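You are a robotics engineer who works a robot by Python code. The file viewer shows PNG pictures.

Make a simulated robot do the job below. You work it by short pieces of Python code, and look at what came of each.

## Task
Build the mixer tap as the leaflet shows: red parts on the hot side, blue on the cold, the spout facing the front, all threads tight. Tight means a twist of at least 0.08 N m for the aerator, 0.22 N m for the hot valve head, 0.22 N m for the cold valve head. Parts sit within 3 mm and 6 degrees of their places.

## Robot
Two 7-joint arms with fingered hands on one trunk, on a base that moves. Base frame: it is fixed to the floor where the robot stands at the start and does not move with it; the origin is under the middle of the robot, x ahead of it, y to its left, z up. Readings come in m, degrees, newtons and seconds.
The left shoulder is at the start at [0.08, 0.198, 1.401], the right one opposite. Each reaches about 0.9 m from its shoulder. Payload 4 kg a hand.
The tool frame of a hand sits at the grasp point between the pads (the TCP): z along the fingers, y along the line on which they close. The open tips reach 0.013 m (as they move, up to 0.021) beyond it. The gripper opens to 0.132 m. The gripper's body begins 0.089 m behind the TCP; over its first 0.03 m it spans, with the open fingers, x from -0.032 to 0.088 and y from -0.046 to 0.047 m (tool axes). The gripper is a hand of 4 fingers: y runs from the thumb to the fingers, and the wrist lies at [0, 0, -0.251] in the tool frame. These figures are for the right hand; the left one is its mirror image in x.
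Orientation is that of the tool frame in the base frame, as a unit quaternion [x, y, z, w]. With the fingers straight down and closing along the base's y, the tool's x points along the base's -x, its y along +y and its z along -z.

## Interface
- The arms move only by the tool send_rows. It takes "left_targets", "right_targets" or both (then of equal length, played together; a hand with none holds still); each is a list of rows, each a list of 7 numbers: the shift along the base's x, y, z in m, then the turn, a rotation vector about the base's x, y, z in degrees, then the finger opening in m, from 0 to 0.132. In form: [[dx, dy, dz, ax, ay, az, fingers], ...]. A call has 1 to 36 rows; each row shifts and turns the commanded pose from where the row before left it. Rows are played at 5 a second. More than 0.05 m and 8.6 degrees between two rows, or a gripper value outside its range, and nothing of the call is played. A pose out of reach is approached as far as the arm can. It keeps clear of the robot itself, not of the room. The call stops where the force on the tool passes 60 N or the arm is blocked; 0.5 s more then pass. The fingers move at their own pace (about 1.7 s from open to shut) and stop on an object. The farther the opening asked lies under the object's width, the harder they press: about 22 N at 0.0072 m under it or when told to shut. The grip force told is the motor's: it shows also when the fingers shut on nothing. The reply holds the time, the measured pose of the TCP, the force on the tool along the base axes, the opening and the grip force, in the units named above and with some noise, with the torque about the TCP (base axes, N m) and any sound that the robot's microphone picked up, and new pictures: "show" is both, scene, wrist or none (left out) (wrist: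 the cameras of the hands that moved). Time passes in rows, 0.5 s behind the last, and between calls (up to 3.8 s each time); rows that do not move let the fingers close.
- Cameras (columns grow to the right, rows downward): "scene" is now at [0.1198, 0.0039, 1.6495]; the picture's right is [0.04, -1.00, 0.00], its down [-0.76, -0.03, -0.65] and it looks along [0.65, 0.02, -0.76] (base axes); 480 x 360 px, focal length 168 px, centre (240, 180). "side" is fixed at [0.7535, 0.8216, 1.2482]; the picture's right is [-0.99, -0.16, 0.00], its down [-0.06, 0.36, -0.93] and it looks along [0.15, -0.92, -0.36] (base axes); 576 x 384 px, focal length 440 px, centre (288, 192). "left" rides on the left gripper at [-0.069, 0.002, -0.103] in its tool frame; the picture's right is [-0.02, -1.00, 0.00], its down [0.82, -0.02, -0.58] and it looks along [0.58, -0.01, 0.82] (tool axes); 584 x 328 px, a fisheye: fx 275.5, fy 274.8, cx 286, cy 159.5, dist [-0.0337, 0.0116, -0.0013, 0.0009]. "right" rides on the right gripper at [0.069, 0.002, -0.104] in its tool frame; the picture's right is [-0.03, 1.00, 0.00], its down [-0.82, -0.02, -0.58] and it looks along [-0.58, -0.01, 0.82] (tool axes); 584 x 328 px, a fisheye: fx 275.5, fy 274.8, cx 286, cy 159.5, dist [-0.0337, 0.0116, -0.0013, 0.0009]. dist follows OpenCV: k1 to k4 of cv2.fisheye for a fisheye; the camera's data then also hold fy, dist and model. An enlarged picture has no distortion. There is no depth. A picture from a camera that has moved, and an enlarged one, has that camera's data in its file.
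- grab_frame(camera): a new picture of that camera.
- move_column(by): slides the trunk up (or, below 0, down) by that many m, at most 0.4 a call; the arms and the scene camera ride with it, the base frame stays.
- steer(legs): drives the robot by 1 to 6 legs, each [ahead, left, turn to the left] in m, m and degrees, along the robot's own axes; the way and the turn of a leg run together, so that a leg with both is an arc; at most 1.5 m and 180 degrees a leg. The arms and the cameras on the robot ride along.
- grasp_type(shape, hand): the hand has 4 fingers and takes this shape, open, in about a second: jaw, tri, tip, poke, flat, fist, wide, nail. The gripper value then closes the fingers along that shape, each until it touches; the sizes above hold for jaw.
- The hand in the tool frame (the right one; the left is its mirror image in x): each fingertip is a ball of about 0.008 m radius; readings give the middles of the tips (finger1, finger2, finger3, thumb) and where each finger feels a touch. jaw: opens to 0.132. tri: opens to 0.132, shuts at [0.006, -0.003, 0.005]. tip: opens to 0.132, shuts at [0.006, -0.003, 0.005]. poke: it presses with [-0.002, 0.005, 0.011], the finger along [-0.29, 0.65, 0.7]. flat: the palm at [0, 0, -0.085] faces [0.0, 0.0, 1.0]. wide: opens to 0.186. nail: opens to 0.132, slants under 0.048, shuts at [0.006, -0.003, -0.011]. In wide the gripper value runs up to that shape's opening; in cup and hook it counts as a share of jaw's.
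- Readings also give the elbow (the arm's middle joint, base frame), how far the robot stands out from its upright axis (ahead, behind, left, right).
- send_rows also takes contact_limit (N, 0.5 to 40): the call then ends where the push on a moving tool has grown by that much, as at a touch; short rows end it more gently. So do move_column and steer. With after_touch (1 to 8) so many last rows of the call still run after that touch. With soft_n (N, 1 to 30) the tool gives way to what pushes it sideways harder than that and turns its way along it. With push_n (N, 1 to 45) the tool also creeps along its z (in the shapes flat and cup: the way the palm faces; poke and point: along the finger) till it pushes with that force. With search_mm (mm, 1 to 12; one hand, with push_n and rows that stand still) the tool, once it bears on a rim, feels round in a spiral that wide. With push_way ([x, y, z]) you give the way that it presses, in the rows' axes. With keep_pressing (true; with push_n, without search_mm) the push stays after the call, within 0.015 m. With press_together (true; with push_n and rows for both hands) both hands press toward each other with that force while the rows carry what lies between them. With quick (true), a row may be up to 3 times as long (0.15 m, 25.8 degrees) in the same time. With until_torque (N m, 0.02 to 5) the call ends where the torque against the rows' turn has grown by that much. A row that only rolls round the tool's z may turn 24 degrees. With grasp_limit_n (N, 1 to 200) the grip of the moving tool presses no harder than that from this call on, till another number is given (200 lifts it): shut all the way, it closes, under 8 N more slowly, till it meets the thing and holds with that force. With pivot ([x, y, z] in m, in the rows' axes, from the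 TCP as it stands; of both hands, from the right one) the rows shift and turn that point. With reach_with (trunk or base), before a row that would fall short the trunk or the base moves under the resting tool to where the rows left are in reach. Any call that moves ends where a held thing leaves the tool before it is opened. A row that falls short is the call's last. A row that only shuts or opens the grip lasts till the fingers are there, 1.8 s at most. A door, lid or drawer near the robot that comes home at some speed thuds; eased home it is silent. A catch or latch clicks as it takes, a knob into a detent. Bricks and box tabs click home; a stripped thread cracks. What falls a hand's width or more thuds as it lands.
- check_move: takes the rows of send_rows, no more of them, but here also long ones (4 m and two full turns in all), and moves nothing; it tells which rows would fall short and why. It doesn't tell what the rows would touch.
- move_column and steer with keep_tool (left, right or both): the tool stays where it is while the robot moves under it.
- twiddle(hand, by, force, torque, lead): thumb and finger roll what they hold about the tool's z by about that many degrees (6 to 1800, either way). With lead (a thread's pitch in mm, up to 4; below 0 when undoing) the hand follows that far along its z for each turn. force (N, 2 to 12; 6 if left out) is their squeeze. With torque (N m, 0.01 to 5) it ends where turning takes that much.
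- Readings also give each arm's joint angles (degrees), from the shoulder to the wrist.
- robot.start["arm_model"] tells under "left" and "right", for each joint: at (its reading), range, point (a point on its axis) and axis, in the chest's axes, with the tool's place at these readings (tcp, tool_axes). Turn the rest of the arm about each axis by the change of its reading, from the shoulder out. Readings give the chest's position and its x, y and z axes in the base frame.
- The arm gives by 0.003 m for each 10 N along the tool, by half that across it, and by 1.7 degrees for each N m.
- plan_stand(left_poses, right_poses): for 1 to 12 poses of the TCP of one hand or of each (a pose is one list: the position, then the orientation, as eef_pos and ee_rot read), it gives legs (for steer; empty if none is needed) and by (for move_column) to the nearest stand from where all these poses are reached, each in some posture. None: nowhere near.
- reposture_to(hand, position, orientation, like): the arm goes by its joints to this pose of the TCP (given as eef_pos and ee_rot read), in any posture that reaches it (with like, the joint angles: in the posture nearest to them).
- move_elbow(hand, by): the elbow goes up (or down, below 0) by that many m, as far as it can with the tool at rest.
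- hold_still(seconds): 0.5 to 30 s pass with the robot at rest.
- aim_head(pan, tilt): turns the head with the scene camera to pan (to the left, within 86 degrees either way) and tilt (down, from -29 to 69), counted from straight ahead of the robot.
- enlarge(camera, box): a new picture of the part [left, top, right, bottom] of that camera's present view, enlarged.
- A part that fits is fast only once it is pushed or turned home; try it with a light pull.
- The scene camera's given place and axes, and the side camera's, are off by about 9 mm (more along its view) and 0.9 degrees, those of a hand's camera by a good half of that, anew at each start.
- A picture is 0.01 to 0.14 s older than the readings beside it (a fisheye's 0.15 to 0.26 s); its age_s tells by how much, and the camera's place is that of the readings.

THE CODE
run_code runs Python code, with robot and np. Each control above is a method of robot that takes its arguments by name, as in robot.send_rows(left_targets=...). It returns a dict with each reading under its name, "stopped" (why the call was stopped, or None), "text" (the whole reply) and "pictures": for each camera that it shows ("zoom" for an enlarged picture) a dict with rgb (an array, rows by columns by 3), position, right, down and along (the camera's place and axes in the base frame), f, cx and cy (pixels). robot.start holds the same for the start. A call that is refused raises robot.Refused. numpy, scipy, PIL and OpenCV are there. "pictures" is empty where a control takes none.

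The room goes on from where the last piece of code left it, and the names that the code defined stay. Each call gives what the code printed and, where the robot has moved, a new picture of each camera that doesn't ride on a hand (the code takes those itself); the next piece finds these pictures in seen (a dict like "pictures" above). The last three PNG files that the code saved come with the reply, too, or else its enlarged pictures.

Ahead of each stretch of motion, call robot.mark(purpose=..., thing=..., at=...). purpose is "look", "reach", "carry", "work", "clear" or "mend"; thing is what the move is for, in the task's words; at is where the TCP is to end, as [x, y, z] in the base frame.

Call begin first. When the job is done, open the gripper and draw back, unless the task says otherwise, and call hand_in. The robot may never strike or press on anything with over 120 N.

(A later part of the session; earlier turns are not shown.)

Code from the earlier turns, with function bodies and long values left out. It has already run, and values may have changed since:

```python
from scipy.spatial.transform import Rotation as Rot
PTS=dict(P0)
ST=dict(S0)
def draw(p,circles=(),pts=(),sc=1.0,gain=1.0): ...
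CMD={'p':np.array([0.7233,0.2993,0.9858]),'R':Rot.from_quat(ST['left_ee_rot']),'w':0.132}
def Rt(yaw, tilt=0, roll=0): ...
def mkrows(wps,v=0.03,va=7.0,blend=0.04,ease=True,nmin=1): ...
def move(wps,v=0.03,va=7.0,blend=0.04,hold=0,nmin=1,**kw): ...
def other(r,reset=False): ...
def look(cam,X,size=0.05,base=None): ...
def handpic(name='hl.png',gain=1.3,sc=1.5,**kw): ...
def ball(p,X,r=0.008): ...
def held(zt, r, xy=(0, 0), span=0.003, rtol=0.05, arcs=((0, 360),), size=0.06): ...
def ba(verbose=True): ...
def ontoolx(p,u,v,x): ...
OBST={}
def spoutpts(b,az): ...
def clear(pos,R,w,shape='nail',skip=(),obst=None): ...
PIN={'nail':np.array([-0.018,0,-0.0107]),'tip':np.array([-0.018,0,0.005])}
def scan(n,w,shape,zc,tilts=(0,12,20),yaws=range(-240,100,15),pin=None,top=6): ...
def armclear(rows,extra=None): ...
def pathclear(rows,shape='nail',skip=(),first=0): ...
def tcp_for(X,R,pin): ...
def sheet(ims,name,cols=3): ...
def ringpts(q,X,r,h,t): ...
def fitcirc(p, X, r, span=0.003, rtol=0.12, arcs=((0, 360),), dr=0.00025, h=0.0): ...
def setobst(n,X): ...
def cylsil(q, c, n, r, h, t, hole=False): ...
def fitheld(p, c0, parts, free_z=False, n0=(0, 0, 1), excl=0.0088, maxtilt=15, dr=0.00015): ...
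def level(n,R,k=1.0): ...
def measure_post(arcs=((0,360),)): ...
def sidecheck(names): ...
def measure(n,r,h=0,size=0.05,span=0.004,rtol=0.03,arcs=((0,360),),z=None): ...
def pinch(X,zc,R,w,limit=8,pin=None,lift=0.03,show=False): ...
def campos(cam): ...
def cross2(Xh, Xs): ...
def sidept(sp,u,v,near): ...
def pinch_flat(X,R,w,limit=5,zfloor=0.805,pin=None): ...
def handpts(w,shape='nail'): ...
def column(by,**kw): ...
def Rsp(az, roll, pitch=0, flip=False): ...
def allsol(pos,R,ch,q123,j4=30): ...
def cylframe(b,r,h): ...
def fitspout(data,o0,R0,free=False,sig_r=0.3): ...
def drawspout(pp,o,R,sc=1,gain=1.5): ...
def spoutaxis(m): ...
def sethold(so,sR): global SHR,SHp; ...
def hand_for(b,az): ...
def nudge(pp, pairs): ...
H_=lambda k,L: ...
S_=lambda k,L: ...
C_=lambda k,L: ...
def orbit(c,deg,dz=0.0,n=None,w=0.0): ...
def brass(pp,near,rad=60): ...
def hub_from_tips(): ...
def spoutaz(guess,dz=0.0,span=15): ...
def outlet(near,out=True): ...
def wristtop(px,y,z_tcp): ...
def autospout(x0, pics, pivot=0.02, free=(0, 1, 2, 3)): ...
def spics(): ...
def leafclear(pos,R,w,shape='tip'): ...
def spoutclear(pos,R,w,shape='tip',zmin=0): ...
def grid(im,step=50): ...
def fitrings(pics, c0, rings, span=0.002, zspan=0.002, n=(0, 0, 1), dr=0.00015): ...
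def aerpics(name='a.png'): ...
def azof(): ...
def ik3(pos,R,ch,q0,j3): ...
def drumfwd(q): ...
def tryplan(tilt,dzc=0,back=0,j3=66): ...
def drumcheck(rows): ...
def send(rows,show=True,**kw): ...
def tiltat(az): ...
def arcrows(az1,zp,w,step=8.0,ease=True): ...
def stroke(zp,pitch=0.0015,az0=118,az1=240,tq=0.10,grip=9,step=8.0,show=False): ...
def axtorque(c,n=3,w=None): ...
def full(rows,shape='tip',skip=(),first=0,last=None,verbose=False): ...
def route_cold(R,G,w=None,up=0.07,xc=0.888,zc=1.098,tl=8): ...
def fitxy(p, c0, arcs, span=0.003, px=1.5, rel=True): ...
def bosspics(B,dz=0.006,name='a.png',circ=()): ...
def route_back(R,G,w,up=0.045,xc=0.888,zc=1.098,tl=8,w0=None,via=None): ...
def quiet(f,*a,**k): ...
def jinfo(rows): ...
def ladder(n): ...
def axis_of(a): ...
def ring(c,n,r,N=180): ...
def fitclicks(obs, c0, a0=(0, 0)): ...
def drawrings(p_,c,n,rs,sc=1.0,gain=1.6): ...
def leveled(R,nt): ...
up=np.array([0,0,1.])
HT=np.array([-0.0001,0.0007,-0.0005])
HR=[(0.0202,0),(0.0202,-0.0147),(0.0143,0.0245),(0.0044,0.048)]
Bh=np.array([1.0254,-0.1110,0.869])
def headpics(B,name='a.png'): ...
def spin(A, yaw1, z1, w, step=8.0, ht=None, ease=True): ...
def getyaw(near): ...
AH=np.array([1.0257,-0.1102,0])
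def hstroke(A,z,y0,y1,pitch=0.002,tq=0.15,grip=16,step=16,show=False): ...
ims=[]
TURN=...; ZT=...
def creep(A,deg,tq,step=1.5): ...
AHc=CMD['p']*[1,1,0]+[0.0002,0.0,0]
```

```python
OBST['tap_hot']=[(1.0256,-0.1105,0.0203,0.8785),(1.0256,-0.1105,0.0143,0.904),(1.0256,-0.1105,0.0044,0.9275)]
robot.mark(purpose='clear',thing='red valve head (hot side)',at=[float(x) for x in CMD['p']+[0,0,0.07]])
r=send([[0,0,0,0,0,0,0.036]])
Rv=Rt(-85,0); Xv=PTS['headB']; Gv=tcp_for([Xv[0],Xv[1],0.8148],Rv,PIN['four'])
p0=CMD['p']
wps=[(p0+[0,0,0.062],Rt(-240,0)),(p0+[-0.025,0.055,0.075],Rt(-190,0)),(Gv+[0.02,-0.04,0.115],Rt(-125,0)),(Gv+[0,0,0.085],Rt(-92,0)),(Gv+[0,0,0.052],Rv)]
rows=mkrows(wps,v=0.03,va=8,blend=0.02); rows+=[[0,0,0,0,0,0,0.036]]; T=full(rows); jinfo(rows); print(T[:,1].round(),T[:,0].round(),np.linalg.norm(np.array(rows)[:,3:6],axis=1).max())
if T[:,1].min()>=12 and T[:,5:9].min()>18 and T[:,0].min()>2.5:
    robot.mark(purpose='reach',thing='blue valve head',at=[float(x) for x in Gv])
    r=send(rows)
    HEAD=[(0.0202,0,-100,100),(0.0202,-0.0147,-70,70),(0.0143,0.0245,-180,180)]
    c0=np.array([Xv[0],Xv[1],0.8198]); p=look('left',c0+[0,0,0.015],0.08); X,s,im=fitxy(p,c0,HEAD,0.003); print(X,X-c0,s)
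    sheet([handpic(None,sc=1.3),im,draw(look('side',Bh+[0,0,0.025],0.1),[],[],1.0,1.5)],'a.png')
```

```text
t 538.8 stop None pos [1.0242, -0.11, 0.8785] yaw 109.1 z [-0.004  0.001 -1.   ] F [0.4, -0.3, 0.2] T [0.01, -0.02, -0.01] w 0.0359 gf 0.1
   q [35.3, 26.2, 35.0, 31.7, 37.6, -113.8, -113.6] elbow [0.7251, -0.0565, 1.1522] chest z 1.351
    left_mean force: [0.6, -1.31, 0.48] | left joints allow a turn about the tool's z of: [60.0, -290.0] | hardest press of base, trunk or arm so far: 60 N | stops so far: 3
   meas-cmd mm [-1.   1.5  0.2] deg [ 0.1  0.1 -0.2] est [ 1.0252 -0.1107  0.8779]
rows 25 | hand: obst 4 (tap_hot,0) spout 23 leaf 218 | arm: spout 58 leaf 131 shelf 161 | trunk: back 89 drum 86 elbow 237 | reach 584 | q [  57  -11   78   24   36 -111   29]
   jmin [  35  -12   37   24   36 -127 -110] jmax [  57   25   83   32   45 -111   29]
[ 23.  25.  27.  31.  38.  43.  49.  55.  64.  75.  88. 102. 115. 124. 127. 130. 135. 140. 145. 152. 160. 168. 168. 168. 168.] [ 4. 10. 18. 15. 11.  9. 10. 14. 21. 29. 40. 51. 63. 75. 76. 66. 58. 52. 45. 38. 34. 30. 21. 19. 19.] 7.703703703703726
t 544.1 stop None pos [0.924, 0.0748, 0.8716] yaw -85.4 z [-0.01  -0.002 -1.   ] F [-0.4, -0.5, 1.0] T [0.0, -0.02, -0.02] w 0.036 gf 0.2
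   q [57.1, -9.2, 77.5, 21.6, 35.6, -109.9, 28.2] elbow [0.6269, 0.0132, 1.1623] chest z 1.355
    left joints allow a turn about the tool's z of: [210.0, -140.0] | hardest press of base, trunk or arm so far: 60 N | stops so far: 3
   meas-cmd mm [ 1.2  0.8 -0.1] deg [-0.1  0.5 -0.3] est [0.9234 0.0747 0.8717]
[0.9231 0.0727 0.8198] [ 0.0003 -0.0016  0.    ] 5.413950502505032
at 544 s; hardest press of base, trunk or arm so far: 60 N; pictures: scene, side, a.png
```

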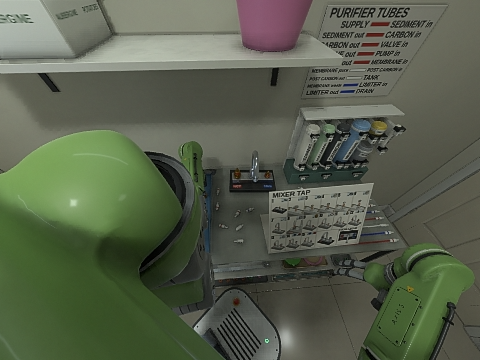

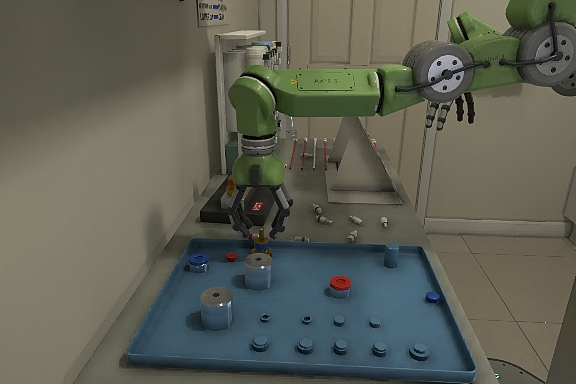

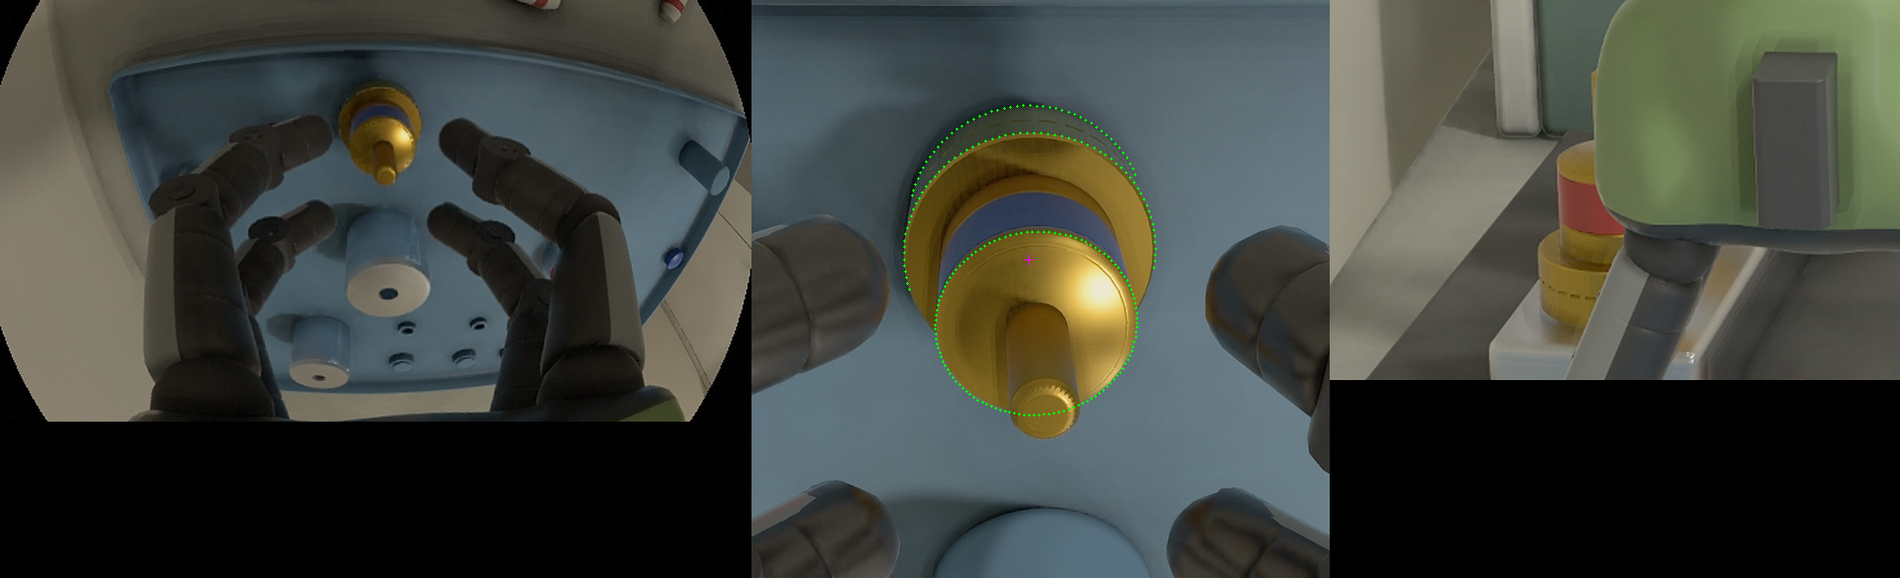

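```python
setobst('headB',np.array([X[0],X[1],0.8686]))
print(min(clear(tcp_for([X[0],X[1],z],Rv,PIN['four']),Rv,0.036,'tip',('headB',))[0] for z in np.linspace(0.8148,0.865,12)))
G=tcp_for([X[0],X[1],0.8148],Rv,PIN['four'])+Rv.apply([-0.0002,0.0004,0])
r=move([(G+[0,0,0.035],Rv),(G+[0,0,0.008],Rv)],v=0.012,blend=0.004,show=False)
r=move([(G,Rv)],v=0.004,contact_limit=3)
r=send([[0,0,0,0,0,0,0.0]]*2,grasp_limit_n=18); print(ST['left_fingertips'])
del OBST['headB']
Bc=np.array([1.0278,-0.2800,0.869]); Rc=Rt(-85,0); Gc=tcp_for([Bc[0],Bc[1],0.9045+0.0147],Rc,HT)
p0=CMD['p']
for xc,zc,tl,ym in ((0.885,1.10,16,-140),(0.875,1.09,16,-130),(0.895,1.105,18,-135)):
    wps=[(p0+[0,0,0.06],CMD['R']),(np.array([0.905,-0.02,1.0]),Rt(-110,8)),(np.array([xc+0.003,-0.115,zc]),Rt(ym,tl)),(np.array([xc+0.012,-0.27,zc]),Rt(ym,tl)),(np.array([0.99,-0.295,1.04]),Rt(-105,7)),(Gc+[-0.004,-0.004,0.055],Rc),(Gc,Rc)]
    rows=mkrows(wps,v=0.03,va=7,blend=0.028); T=full(rows,first=1); jinfo(rows); print(T[:,1].round())
```

```text
(np.float64(0.009082055978419155), 'wall')
t 546.9 stop None pos [0.924, 0.0725, 0.8202] yaw -85.4 z [-0.003 -0.003 -1.   ] F [-0.2, 0.6, -0.3] T [-0.02, 0.0, -0.01] w 0.036 gf 0.2
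   q [56.8, -6.6, 68.7, 21.6, 31.3, -100.8, 24.2] elbow [0.6308, 0.013, 1.1416] chest z 1.355
    left joints allow a turn about the tool's z of: [200.0, -150.0] | hardest press of base, trunk or arm so far: 60 N | stops so far: 3
   meas-cmd mm [-0.1 -0.3  0.6] deg [-0.1  0.1 -0.3] est [0.9235 0.0725 0.82  ]
t 548.3 stop None pos [0.9233, 0.0724, 0.8196] yaw -85.4 z [-0.003 -0.003 -1.   ] F [0.0, 0.8, 0.5] T [0.0, 0.01, 0.0] w 0.0183 gf 12.6
   q [56.8, -6.8, 68.8, 21.8, 31.3, -100.8, 24.1] elbow [0.6294, 0.0127, 1.1393] chest z 1.3549
    left_mean force: [0.01, -0.05, 0.18] | left_touch: [[-0.015, 0.012, 0.005], [0.0154, 0.0145, 0.0045], [0.0151, -0.015, 0.0052], [-0.0145, -0.0114, 0.0054]] | left joints allow a turn about the tool's z of: [200.0, -150.0] | hardest press of base, trunk or arm so far: 60 N | stops so far: 3
   meas-cmd mm [-0.2  0.2  0.2] deg [-0.   0.  -0.1] est [0.9235 0.0725 0.82  ]
[[-0.0183, 0.016, 0.004], [0.018, 0.0179, 0.0052], [0.0175, -0.0189, 0.0048], [-0.0195, -0.0155, 0.0051]]
rows 29 | hand: obst 14 (tap_cold,28) spout 23 leaf 90 | arm: spout 56 leaf 83 shelf 42 | trunk: back 48 drum 53 elbow 199 | reach 621 | q [  19   45   24   21   34 -109   66]
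   jmin [   6  -25   24   20   32 -164   25] jmax [  57   45   95   54   57 -103   72]
[9000.  166.  159.  144.  122.  104.   91.   85.   89.   76.   66.   66.   59.   44.   32.   27.   37.   47.   47.   45.   46.   49.   53.   53.   53.   38.   27.   24.   23.]
rows 27 | hand: obst 14 (tap_cold,26) spout 23 leaf 76 | arm: spout 52 leaf 82 shelf 53 | trunk: back 46 drum 53 elbow 198 | reach 625 | q [  19   47   20   22   33 -108   65]
   jmin [   6  -25   20   22   32 -164   25] jmax [  57   47   95   54   57 -103   71]
[9000.  166.  158.  142.  120.  102.   90.   85.   88.   72.   63.   61.   51.   37.   26.   28.   42.   46.   44.   47.   52.   52.   53.   39.   27.   24.   23.]
rows 28 | hand: obst 14 (tap_cold,27) spout 23 leaf 99 | arm: spout 57 leaf 83 shelf 37 | trunk: back 52 drum 55 elbow 203 | reach 621 | q [  19   45   25   20   34 -109   66]
   jmin [   6  -24   25   19   32 -162   25] jmax [  57   45   95   50   53 -103   71]
[9000.  166.  158.  142.  120.  102.   90.   85.   88.   74.   64.   63.   53.   37.   31.   29.   39.   47.   46.   45.   48.   52.   53.   53.   39.   27.   24.   23.]
at 548 s; hardest press of base, trunk or arm so far: 60 N; pictures: scene, side
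```

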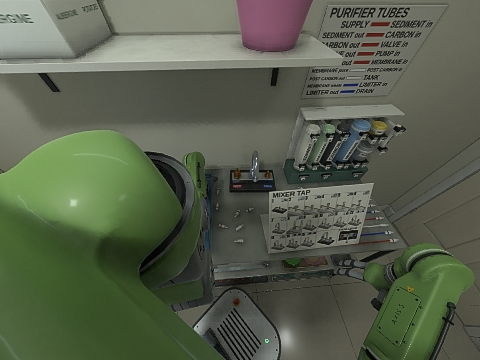

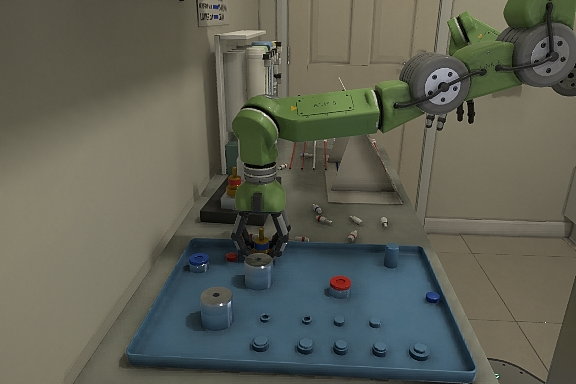

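```python
def Rl(yaw,tl,az=160): 
    a=np.radians(az); return Rot.from_rotvec(np.radians(tl)*np.array([-np.sin(a),np.cos(a),0]))*Rt(yaw,0)
Rc=Rt(15,0); Gc=tcp_for([Bc[0],Bc[1],0.9045+0.0147],Rc,HT)
for xc,zc,tl in ((0.885,1.09,14),(0.875,1.075,14),(0.885,1.085,18)):
    wps=[(p0+[0,0,0.06],CMD['R']),(np.array([0.905,-0.02,1.0]),Rl(-65,8)),(np.array([xc+0.003,-0.115,zc]),Rl(-40,tl)),(np.array([xc+0.012,-0.275,zc]),Rl(-15,tl)),(np.array([0.99,-0.305,1.04]),Rl(5,6)),(Gc+[-0.004,-0.008,0.055],Rc),(Gc,Rc)]
    rows=mkrows(wps,v=0.03,va=7,blend=0.028); T=full(rows,first=1); jinfo(rows); print(T[:,1].round())
```

```text
rows 27 | hand: obst 14 (tap_cold,26) spout 19 leaf 87 | arm: spout 59 leaf 86 shelf 50 | trunk: back 40 drum 36 elbow 183 | reach 620 | q [  19   45   27   17   34 -108  165]
   jmin [  12  -30   27   16   32 -151   25] jmax [  57   45   95   63   64 -103  171]
[9000.  166.  160.  149.  133.  118.  108.  102.  101.   92.   77.   63.   46.   29.   19.   22.   40.   54.   54.   47.   47.   46.   40.   34.   29.   26.   24.]
rows 27 | hand: obst 14 (tap_cold,26) spout 12 leaf 70 | arm: spout 60 leaf 88 shelf 59 | trunk: back 30 drum 29 elbow 171 | reach 619 | q [  19   44   28   16   34 -107  165]
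   jmin [  11  -34   28   15   32 -147   25] jmax [  57   44   95   64   60 -103  171]
[9000.  166.  160.  149.  133.  119.  109.  102.  100.   91.   75.   59.   41.   23.   12.   20.   40.   50.   48.   45.   46.   46.   40.   34.   29.   26.   24.]
rows 27 | hand: obst 14 (tap_cold,26) spout 16 leaf 81 | arm: spout 61 leaf 88 shelf 56 | trunk: back 28 drum 28 elbow 169 | reach 618 | q [  19   44   30   15   33 -107  165]
   jmin [  11  -35   30   13   32 -141   25] jmax [  57   44   95   66   58 -103  171]
[9000.  166.  160.  149.  133.  119.  109.  102.  102.   93.   76.   61.   44.   26.   16.   20.   38.   52.   52.   46.   46.   46.   40.   34.   29.   26.   24.]
at 548 s; hardest press of base, trunk or arm so far: 60 N; pictures: none, as the robot has not moved
```

```python
Rc=Rt(4,0); Gc=tcp_for([Bc[0],Bc[1],0.9045+0.0147],Rc,HT); xc,zc,tl=0.887,1.099,14
wps=[(p0+[0,0,0.06],CMD['R']),(np.array([0.908,-0.02,1.005]),Rl(-68,8)),(np.array([xc+0.003,-0.11,zc]),Rl(-48,tl)),(np.array([xc+0.012,-0.275,zc]),Rl(-25,tl)),(np.array([0.99,-0.305,1.04]),Rl(-6,6)),(Gc+[-0.004,-0.008,0.055],Rc),(Gc,Rc)]
rows=mkrows(wps,v=0.03,va=7,blend=0.028); rows+=[[0,0,0,0,0,0,0.0]]; T=full(rows,first=1); jinfo(rows); print(T[:,1].round())
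if T[:,1].min()>=20 and T[:,5:9].min()>18:
    robot.mark(purpose='carry',thing='blue valve head (cold side)',at=[1.0278,-0.28,0.882])
    r=send(rows); print(ST['left_fingertips'])
    c0=CMD['p']+CMD['R'].apply(HT)
    p=look('left',c0-[0,0,0.012],0.10); s1_=look('side',c0-[0,0,0.015],0.11)
    im1=drawrings(p,c0,up,HR+[(0.0158,0.871-c0[2]),(0.0093,0.8837-c0[2])],1.4); im2=drawrings(s1_,c0,up,HR+[(0.0158,0.871-c0[2]),(0.003,0.898-c0[2])],1.8)
    sheet([grid(im1),grid(im2)],'a.png'); print(c0)
```

```text
rows 28 | hand: obst 14 (tap_cold,26) spout 25 leaf 91 | arm: spout 58 leaf 84 shelf 43 | trunk: back 44 drum 40 elbow 188 | reach 620 | q [  19   45   26   19   34 -109  155]
   jmin [  12  -29   26   18   32 -155   25] jmax [  57   45   94   63   67 -103  161]
[9000.  166.  160.  149.  132.  118.  109.  104.  105.   96.   80.   68.   52.   35.   25.   29.   43.   55.   55.   47.   44.   44.   43.   38.   32.   28.   26.   26.]
t 554.4 stop None pos [1.0281, -0.2821, 0.9202] yaw 4.1 z [-0.     0.002 -1.   ] F [0.8, 0.1, -1.6] T [-0.02, 0.02, 0.01] w 0.0183 gf 18.3
   q [19.0, 49.4, 23.5, 13.0, 32.5, -103.8, 152.7] elbow [0.7532, -0.1467, 1.2299] chest z 1.3549
    left_touch: [[-0.0152, 0.0117, 0.0046], [0.0144, 0.0138, 0.0051], [0.0148, -0.0143, 0.0044], [-0.0166, -0.0109, 0.0035]] | left joints allow a turn about the tool's z of: [330.0, -20.0] | hardest press of base, trunk or arm so far: 60 N | stops so far: 3
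   meas-cmd mm [ 0.3 -1.   1. ] deg [0.1 0.  0.2] est [ 1.0279 -0.2814  0.9194]
[[-0.0184, 0.0148, 0.004], [0.0183, 0.017, 0.0043], [0.0185, -0.0175, 0.0049], [-0.0198, -0.0139, 0.0044]]
[ 1.028  -0.2807  0.9199]
at 554 s; hardest press of base, trunk or arm so far: 60 N; pictures: scene, side, a.png
```

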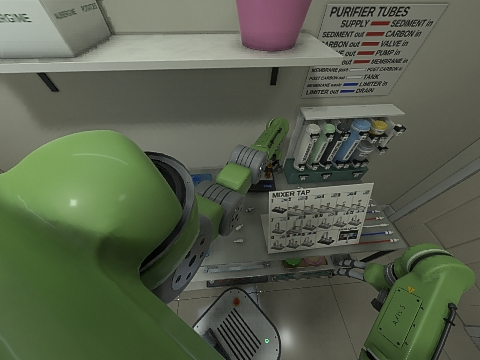

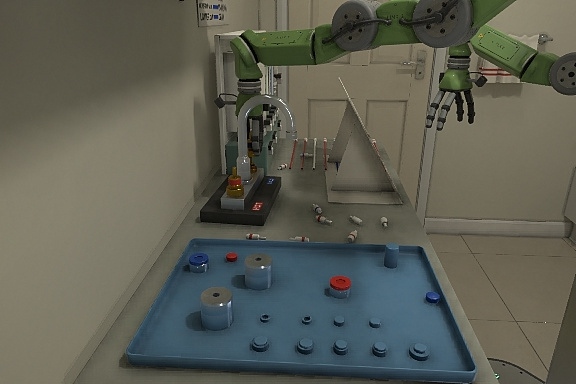

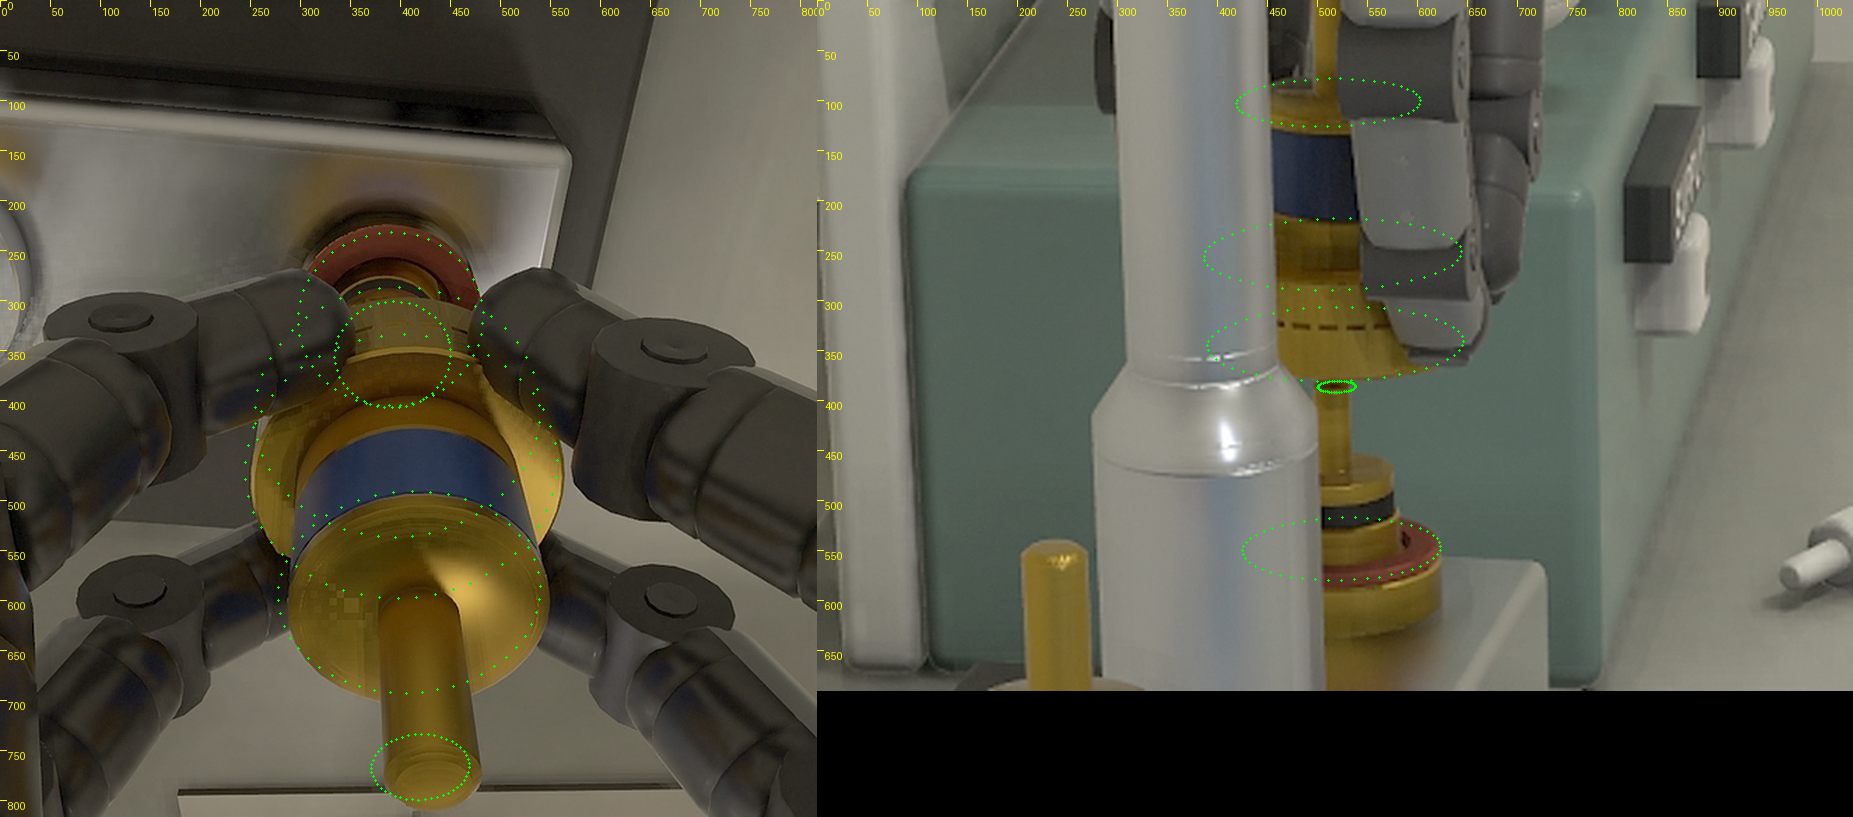

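```python
HT=CMD['R'].inv().apply(c0+[-0.0009,-0.0010,0]-CMD['p'])
p0=CMD['p'].copy(); d=np.array([0.0012,0.0007,0])
r=move([(p0+d+[0,0,-0.003],Rc)],v=0.002,nmin=2)
z0=CMD['p'][2]
r=robot.move_column(by=-0.027,contact_limit=3); CMD['p']=CMD['p']+[0,0,-0.027]; CMD['P']+=0.001**2; other(r,bool(r['stopped']))
if not r['stopped']: r=move([(CMD['p']+[0,0,-0.012],Rc)],v=0.0016,contact_limit=2.5)
headpics(Bc);
```

```text
t 555.7 stop None pos [1.0286, -0.2811, 0.916] yaw 4.1 z [-0.     0.002 -1.   ] F [0.4, -0.4, -1.3] T [-0.02, -0.02, -0.01] w 0.0183 gf 18.4
   q [19.2, 50.3, 22.0, 13.1, 32.1, -103.0, 152.2] elbow [0.7607, -0.1486, 1.2292] chest z 1.3549
    left_touch: [[-0.0157, 0.0124, 0.0041], [0.0151, 0.0148, 0.0049], [0.0158, -0.0142, 0.0051], [-0.0165, -0.0114, 0.0036]] | left joints allow a turn about the tool's z of: [320.0, -20.0] | hardest press of base, trunk or arm so far: 60 N | stops so far: 3
   meas-cmd mm [-0.4 -0.1 -0.7] deg [0.1 0.  0.2] est [ 1.029  -0.2808  0.9161]
t 558.1 stop None pos [1.0281, -0.2809, 0.8897] yaw 4.1 z [-0.     0.002 -1.   ] F [0.0, 0.5, -0.9] T [0.01, 0.02, 0.01] w 0.0184 gf 18.4
   q [19.2, 50.9, 17.5, 17.6, 32.6, -104.0, 152.6] elbow [0.7557, -0.1468, 1.1972] chest z 1.3338
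    left_touch: [[-0.0151, 0.0118, 0.0041], [0.015, 0.0142, 0.0052], [0.0149, -0.0143, 0.0054], [-0.0165, -0.0117, 0.0054]] | hardest press of base, trunk or arm so far: 60 N | stops so far: 3
   meas-cmd mm [-0.1 -0.4 -0. ] est [ 1.0289 -0.2811  0.8891]
t 560.0 stop stopped in row 7 (left hand): the force on the tool changed by as much as was asked; the commanded pose now lies on the row's line, as far along as the tool got pos [1.0289, -0.2815, 0.8835] yaw 4.1 z [-0.     0.002 -1.   ] F [0.1, 0.7, -0.5] T [-0.04, 0.0, 0.0] w 0.019 gf 18.4
   q [19.2, 51.9, 15.7, 17.4, 31.9, -102.5, 151.9] elbow [0.7552, -0.1473, 1.1985] chest z 1.3338
    left_touch: [[-0.0145, 0.0111, 0.0045], [0.015, 0.0141, 0.0048], [0.0147, -0.014, 0.0045], [-0.0145, -0.0122, 0.0039]] | left joints allow a turn about the tool's z of: [320.0, -20.0] | hardest press of base, trunk or arm so far: 60 N | stops so far: 3 | stopped in row 7 (left hand): the force on the tool changed by as much as was asked; the commanded pose now lies on the row's line, as far along as the tool got
   meas-cmd mm [ 0.4 -0.1  6.2] deg [0.1 0.1 0.2] est [ 1.0293 -0.2812  0.8833]
skirt top [ 1.0284 -0.2815  0.8838] bottom 0.8691
at 560 s; hardest press of base, trunk or arm so far: 60 N; pictures: scene, side, a.png
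```

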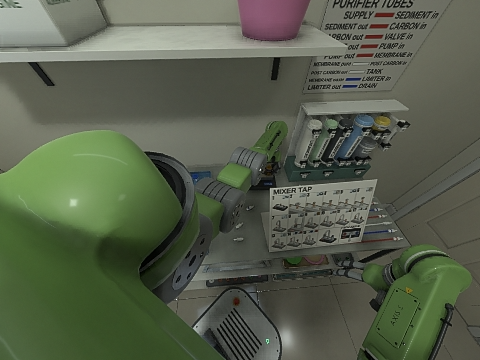

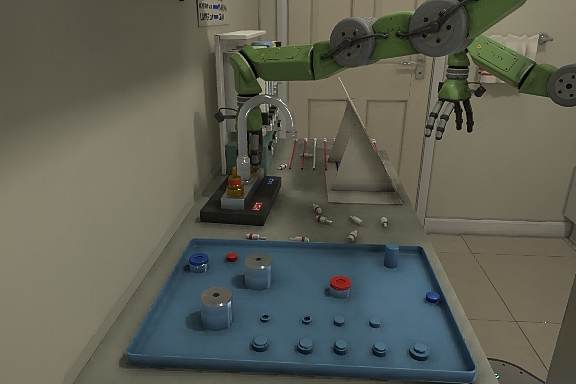

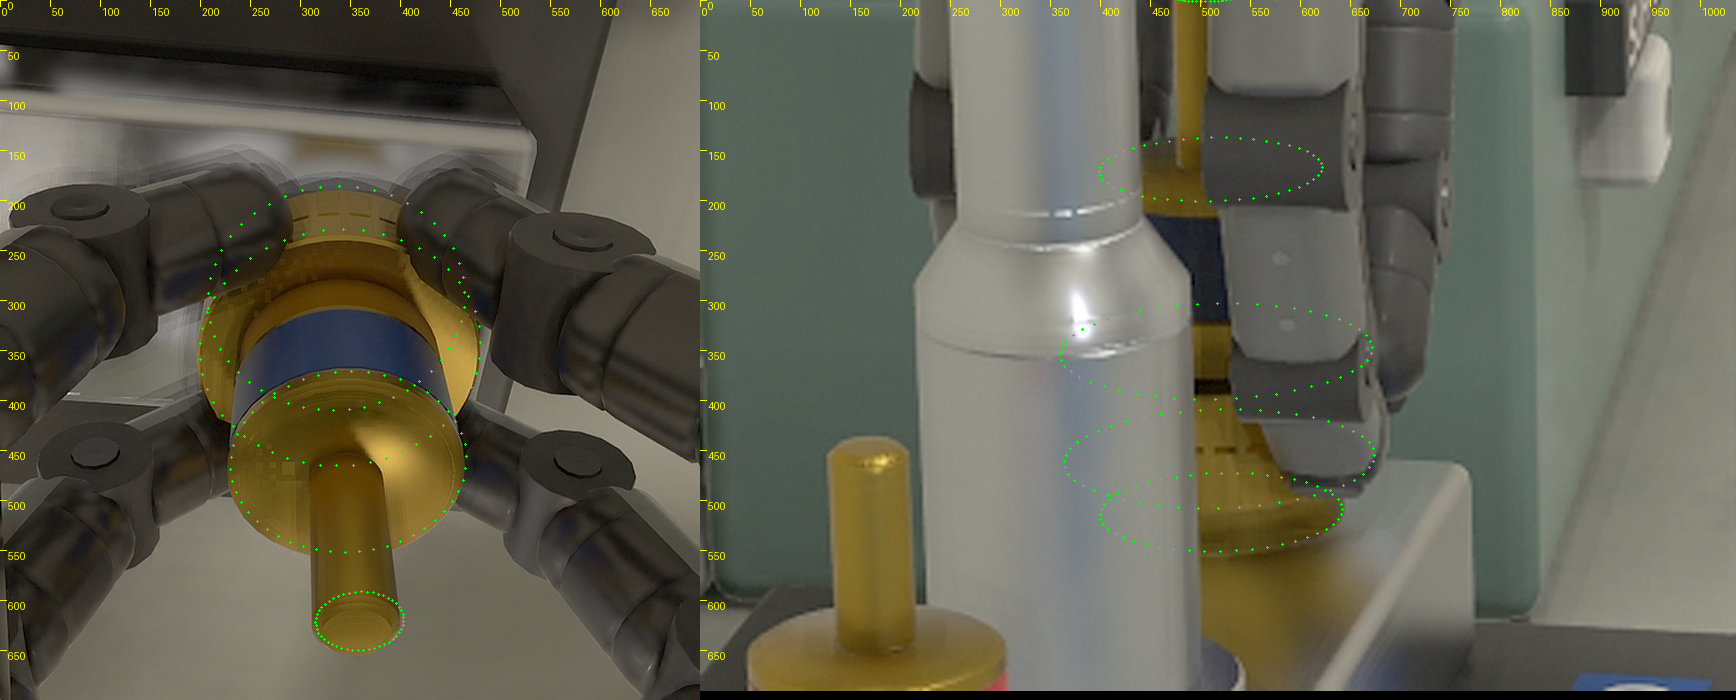

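```python
AC=np.array([1.0284,-0.2811,0]); getyaw(4)
robot.mark(purpose='work',thing='blue valve head (cold side)',at=[1.0284,-0.2811,0.879])
rows=spin(AC,-226,CMD['p'][2],0.0,ht=HT,step=11); T=full(rows,skip=('tap_cold',)); jinfo(rows)
if T[:,3].min()>20 and T[:,1].min()>8:
    z0=CMD['p'][2]
    r=send(rows,push_n=2.5,until_torque=0.15); print(getyaw(-226),'sank',z0-CMD['p'][2]); TURN=4-CMD['yaw']
    headpics(Bc);
```

```text
rows 23 | hand: obst 9 (body,0) spout 19 leaf 173 | arm: spout 21 leaf 56 shelf 203 | trunk: back 232 drum 240 elbow 379 | reach 633 | q [  19   55   -1   37   36 -111  -74]
   jmin [  19   52   -1   18   32 -111  -74] jmax [  19   55   16   37   36 -103  147]
t 565.1 stop None pos [1.0275, -0.2804, 0.8827] yaw 133.6 z [-0.002  0.005 -1.   ] F [-0.6, 2.8, -0.9] T [-0.02, -0.04, 0.04] w 0.0193 gf 18.0
   q [19.1, 53.9, 2.7, 33.4, 35.2, -109.7, -75.1] elbow [0.7504, -0.1487, 1.1735] chest z 1.3338
    left_touch: [[-0.0147, 0.0125, 0.004], [0.0151, 0.0142, 0.0051], [0.0157, -0.0141, 0.0059], [-0.0151, -0.0116, 0.0046]] | left joints allow a turn about the tool's z of: [90.0, -250.0] | hardest press of base, trunk or arm so far: 60 N | stops so far: 3
   meas-cmd mm [-0.2  0.9 -1.1] deg [ 0.3  0.2 -0.4] est [ 1.0274 -0.2798  0.8822]
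-226.36895311049457 sank 0.00108479830283581
skirt top [ 1.0282 -0.2802  0.8827] bottom 0.8680
at 565 s; hardest press of base, trunk or arm so far: 60 N; pictures: scene, side, a.png
```

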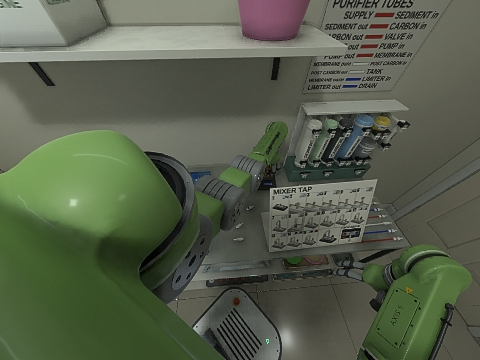

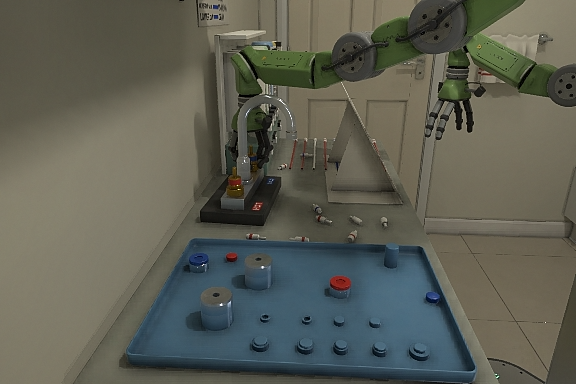

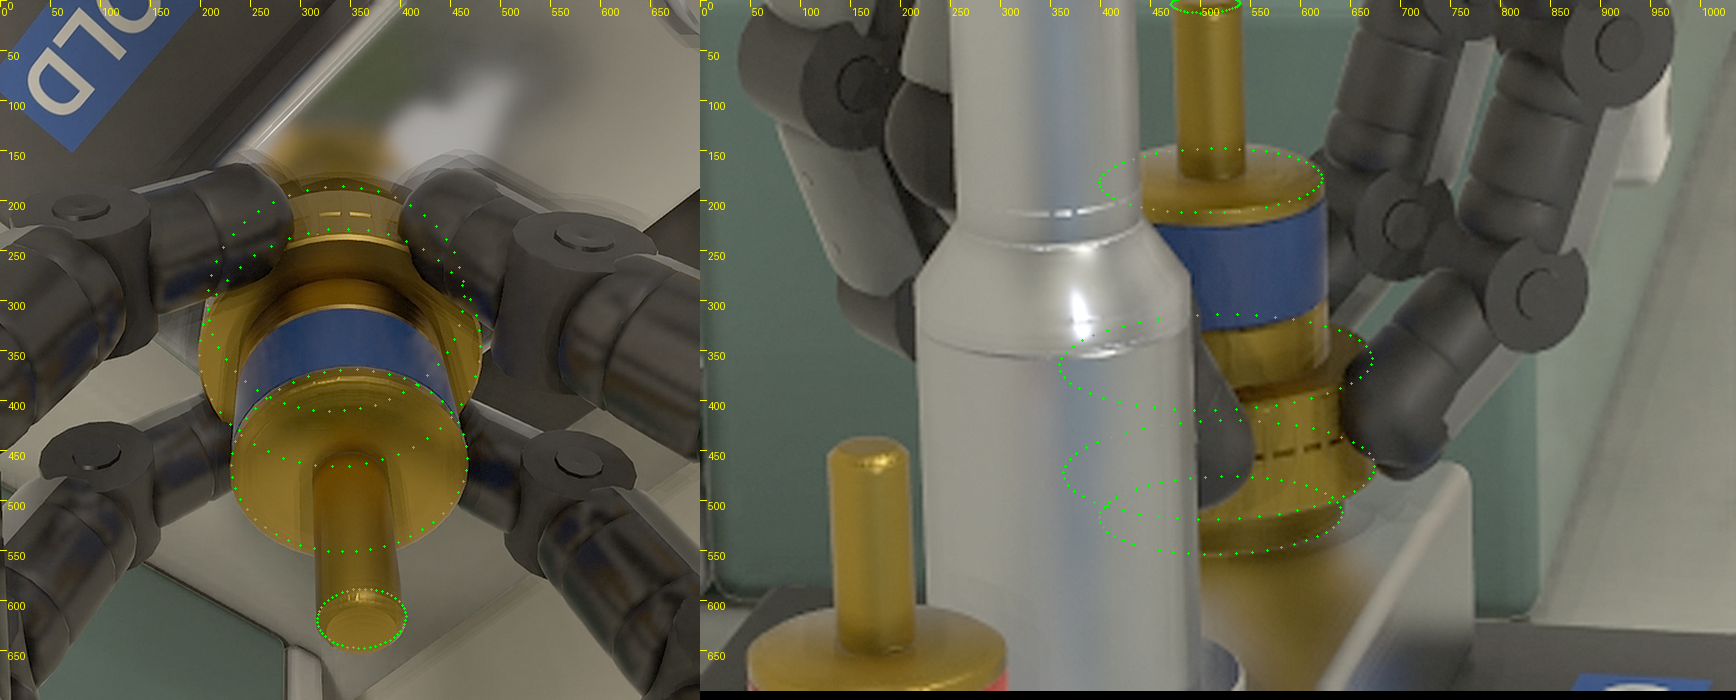

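```python
import inspect
print(CMD['p'],CMD['R'].as_quat(),CMD['w'],CMD['yaw'], TURN, AC, AH)
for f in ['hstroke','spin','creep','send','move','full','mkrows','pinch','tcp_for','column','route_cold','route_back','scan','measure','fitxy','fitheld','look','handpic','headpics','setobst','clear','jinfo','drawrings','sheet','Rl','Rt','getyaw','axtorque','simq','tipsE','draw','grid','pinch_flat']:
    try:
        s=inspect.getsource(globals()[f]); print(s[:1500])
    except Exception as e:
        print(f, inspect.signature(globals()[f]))
print({k:([tuple(np.round(x,4).tolist()) for x in v] if len(v)<5 else len(v)) for k,v in OBST.items()})
```

```text
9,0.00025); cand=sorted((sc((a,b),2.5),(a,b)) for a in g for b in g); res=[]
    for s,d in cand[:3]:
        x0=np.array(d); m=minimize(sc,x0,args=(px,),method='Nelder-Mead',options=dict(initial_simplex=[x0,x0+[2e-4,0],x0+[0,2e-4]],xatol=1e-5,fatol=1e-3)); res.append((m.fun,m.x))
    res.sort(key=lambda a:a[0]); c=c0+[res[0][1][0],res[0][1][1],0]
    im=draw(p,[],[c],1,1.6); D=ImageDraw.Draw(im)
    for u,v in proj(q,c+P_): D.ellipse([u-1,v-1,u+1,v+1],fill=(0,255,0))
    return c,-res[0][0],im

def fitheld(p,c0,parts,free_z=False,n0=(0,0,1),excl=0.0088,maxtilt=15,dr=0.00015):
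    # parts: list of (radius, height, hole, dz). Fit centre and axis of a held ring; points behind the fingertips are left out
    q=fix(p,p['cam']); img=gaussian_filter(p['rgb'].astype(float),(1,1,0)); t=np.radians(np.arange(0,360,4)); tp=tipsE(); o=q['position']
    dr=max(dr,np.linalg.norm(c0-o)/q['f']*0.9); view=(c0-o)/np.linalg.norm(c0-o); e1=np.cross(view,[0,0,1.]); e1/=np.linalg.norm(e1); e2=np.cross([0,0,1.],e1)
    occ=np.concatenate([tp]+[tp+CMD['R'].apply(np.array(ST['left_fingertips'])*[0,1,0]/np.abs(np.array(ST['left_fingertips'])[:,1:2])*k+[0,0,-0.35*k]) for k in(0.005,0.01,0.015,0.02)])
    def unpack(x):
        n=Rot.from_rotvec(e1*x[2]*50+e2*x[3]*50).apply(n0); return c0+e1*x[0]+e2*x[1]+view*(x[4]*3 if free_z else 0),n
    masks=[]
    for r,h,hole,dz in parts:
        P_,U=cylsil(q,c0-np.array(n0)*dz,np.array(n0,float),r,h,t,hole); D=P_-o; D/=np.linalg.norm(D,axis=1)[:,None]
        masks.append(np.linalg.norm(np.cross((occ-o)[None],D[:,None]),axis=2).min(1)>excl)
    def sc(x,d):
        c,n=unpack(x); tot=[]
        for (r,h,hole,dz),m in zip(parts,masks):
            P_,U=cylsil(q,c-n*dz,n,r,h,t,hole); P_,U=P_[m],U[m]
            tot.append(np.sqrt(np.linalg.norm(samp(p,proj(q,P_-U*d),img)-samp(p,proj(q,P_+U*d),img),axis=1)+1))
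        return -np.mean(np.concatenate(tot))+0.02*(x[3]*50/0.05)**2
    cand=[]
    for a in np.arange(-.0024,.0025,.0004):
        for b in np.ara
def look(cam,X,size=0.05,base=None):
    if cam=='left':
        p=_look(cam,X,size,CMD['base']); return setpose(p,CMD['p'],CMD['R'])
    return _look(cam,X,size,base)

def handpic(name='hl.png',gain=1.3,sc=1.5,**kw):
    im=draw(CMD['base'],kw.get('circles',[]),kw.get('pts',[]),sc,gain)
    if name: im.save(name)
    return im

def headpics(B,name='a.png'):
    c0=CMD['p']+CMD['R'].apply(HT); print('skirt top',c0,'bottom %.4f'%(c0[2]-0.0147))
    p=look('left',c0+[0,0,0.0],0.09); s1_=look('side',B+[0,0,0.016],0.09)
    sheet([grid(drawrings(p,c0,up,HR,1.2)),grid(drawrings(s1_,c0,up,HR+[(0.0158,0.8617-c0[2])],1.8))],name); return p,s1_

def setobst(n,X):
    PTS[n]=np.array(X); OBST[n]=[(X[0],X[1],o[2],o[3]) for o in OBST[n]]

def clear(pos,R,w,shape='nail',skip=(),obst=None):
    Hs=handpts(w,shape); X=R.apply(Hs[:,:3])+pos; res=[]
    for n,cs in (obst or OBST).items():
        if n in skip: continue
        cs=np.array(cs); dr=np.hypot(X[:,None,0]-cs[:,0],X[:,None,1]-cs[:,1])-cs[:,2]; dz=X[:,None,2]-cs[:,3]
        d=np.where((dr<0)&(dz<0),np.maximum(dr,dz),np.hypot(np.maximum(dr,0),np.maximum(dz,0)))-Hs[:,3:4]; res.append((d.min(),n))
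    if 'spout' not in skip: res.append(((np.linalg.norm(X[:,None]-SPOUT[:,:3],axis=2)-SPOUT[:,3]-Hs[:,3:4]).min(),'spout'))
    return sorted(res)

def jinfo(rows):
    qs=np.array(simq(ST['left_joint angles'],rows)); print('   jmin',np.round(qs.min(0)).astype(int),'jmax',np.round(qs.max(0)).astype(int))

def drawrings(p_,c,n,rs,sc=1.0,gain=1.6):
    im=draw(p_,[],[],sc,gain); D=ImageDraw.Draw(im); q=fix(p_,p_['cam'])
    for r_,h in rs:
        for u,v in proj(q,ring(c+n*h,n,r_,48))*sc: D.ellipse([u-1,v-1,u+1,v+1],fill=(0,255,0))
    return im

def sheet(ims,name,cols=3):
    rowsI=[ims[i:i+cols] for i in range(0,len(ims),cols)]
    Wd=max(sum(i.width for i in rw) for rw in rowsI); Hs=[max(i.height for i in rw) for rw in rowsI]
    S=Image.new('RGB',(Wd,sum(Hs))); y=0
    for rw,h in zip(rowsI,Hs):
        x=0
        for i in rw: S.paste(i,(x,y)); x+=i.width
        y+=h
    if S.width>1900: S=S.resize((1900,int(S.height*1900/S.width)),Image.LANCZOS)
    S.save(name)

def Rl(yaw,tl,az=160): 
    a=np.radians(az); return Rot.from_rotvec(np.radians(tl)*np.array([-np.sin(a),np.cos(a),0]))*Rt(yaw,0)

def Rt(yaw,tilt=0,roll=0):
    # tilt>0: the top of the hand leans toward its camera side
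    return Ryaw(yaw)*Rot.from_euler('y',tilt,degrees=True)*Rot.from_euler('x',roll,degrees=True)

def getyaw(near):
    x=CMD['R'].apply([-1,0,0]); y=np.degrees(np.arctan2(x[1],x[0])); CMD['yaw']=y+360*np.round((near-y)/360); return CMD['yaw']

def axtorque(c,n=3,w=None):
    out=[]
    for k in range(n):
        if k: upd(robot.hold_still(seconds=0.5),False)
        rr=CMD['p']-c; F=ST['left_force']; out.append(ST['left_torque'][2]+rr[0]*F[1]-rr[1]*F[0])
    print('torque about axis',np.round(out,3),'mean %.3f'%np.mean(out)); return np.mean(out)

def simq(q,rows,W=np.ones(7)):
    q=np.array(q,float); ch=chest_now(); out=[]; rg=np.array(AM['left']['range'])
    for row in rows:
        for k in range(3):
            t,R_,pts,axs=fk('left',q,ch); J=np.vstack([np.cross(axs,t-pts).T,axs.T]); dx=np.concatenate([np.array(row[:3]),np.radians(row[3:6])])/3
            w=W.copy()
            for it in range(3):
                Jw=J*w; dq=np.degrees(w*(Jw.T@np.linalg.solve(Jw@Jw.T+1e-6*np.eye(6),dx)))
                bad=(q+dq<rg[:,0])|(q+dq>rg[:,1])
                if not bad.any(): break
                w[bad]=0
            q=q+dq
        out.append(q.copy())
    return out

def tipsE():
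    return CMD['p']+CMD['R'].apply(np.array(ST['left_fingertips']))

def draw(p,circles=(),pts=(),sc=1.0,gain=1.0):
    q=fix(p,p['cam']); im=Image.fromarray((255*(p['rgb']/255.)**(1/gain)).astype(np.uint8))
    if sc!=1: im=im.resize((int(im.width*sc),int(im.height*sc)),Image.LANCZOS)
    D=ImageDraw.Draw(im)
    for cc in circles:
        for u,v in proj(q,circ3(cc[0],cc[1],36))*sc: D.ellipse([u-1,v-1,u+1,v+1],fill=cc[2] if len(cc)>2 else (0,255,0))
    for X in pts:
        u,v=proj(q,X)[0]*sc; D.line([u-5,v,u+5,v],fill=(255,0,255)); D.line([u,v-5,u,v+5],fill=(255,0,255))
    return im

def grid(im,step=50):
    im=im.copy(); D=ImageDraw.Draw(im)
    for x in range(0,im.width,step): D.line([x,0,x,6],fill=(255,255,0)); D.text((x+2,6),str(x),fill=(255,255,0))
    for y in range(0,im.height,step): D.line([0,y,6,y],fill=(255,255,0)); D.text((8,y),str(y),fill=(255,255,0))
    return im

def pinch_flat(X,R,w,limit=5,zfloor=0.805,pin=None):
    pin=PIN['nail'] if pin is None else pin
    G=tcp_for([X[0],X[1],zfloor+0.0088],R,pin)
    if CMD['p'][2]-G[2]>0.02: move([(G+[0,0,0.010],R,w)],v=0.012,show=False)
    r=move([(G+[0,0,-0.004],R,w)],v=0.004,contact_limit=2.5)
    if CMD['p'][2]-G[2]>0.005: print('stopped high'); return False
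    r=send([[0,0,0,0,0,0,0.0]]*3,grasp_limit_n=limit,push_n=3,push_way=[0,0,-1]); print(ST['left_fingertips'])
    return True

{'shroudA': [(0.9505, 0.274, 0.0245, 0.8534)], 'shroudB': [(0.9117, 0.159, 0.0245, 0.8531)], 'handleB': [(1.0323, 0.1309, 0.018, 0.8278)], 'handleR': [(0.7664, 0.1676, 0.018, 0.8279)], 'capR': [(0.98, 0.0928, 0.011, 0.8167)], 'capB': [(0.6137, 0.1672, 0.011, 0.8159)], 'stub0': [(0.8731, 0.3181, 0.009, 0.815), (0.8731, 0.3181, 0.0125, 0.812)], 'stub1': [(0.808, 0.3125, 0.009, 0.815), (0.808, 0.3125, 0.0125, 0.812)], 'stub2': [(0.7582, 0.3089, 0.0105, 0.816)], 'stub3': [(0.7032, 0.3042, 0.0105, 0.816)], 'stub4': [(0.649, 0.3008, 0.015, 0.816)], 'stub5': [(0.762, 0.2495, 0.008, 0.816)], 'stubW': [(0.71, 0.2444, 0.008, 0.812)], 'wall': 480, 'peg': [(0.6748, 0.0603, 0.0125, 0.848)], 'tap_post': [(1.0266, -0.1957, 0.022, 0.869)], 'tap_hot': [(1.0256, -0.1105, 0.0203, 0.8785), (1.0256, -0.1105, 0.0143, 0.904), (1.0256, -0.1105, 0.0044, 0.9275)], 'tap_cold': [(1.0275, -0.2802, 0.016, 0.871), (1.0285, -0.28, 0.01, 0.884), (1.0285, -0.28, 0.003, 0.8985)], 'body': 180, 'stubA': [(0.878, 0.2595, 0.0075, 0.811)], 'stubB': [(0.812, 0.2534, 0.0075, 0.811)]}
at 565 s; hardest press of base, trunk or arm so far: 60 N; pictures: none, as the robot has not moved
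```

```python
print(CMD['p'],CMD['R'].as_quat(),CMD['w'],CMD['yaw'], TURN, AC, AH)
```

```text
[ 1.0274 -0.2798  0.8822] [ 0.9192 -0.3937 -0.0025 -0.0022] 0.0 -226.36895311049457 230.36895311049457 [ 1.0284 -0.2811  0.    ] [ 1.0257 -0.1102  0.    ]
at 565 s; hardest press of base, trunk or arm so far: 60 N; pictures: none, as the robot has not moved
```

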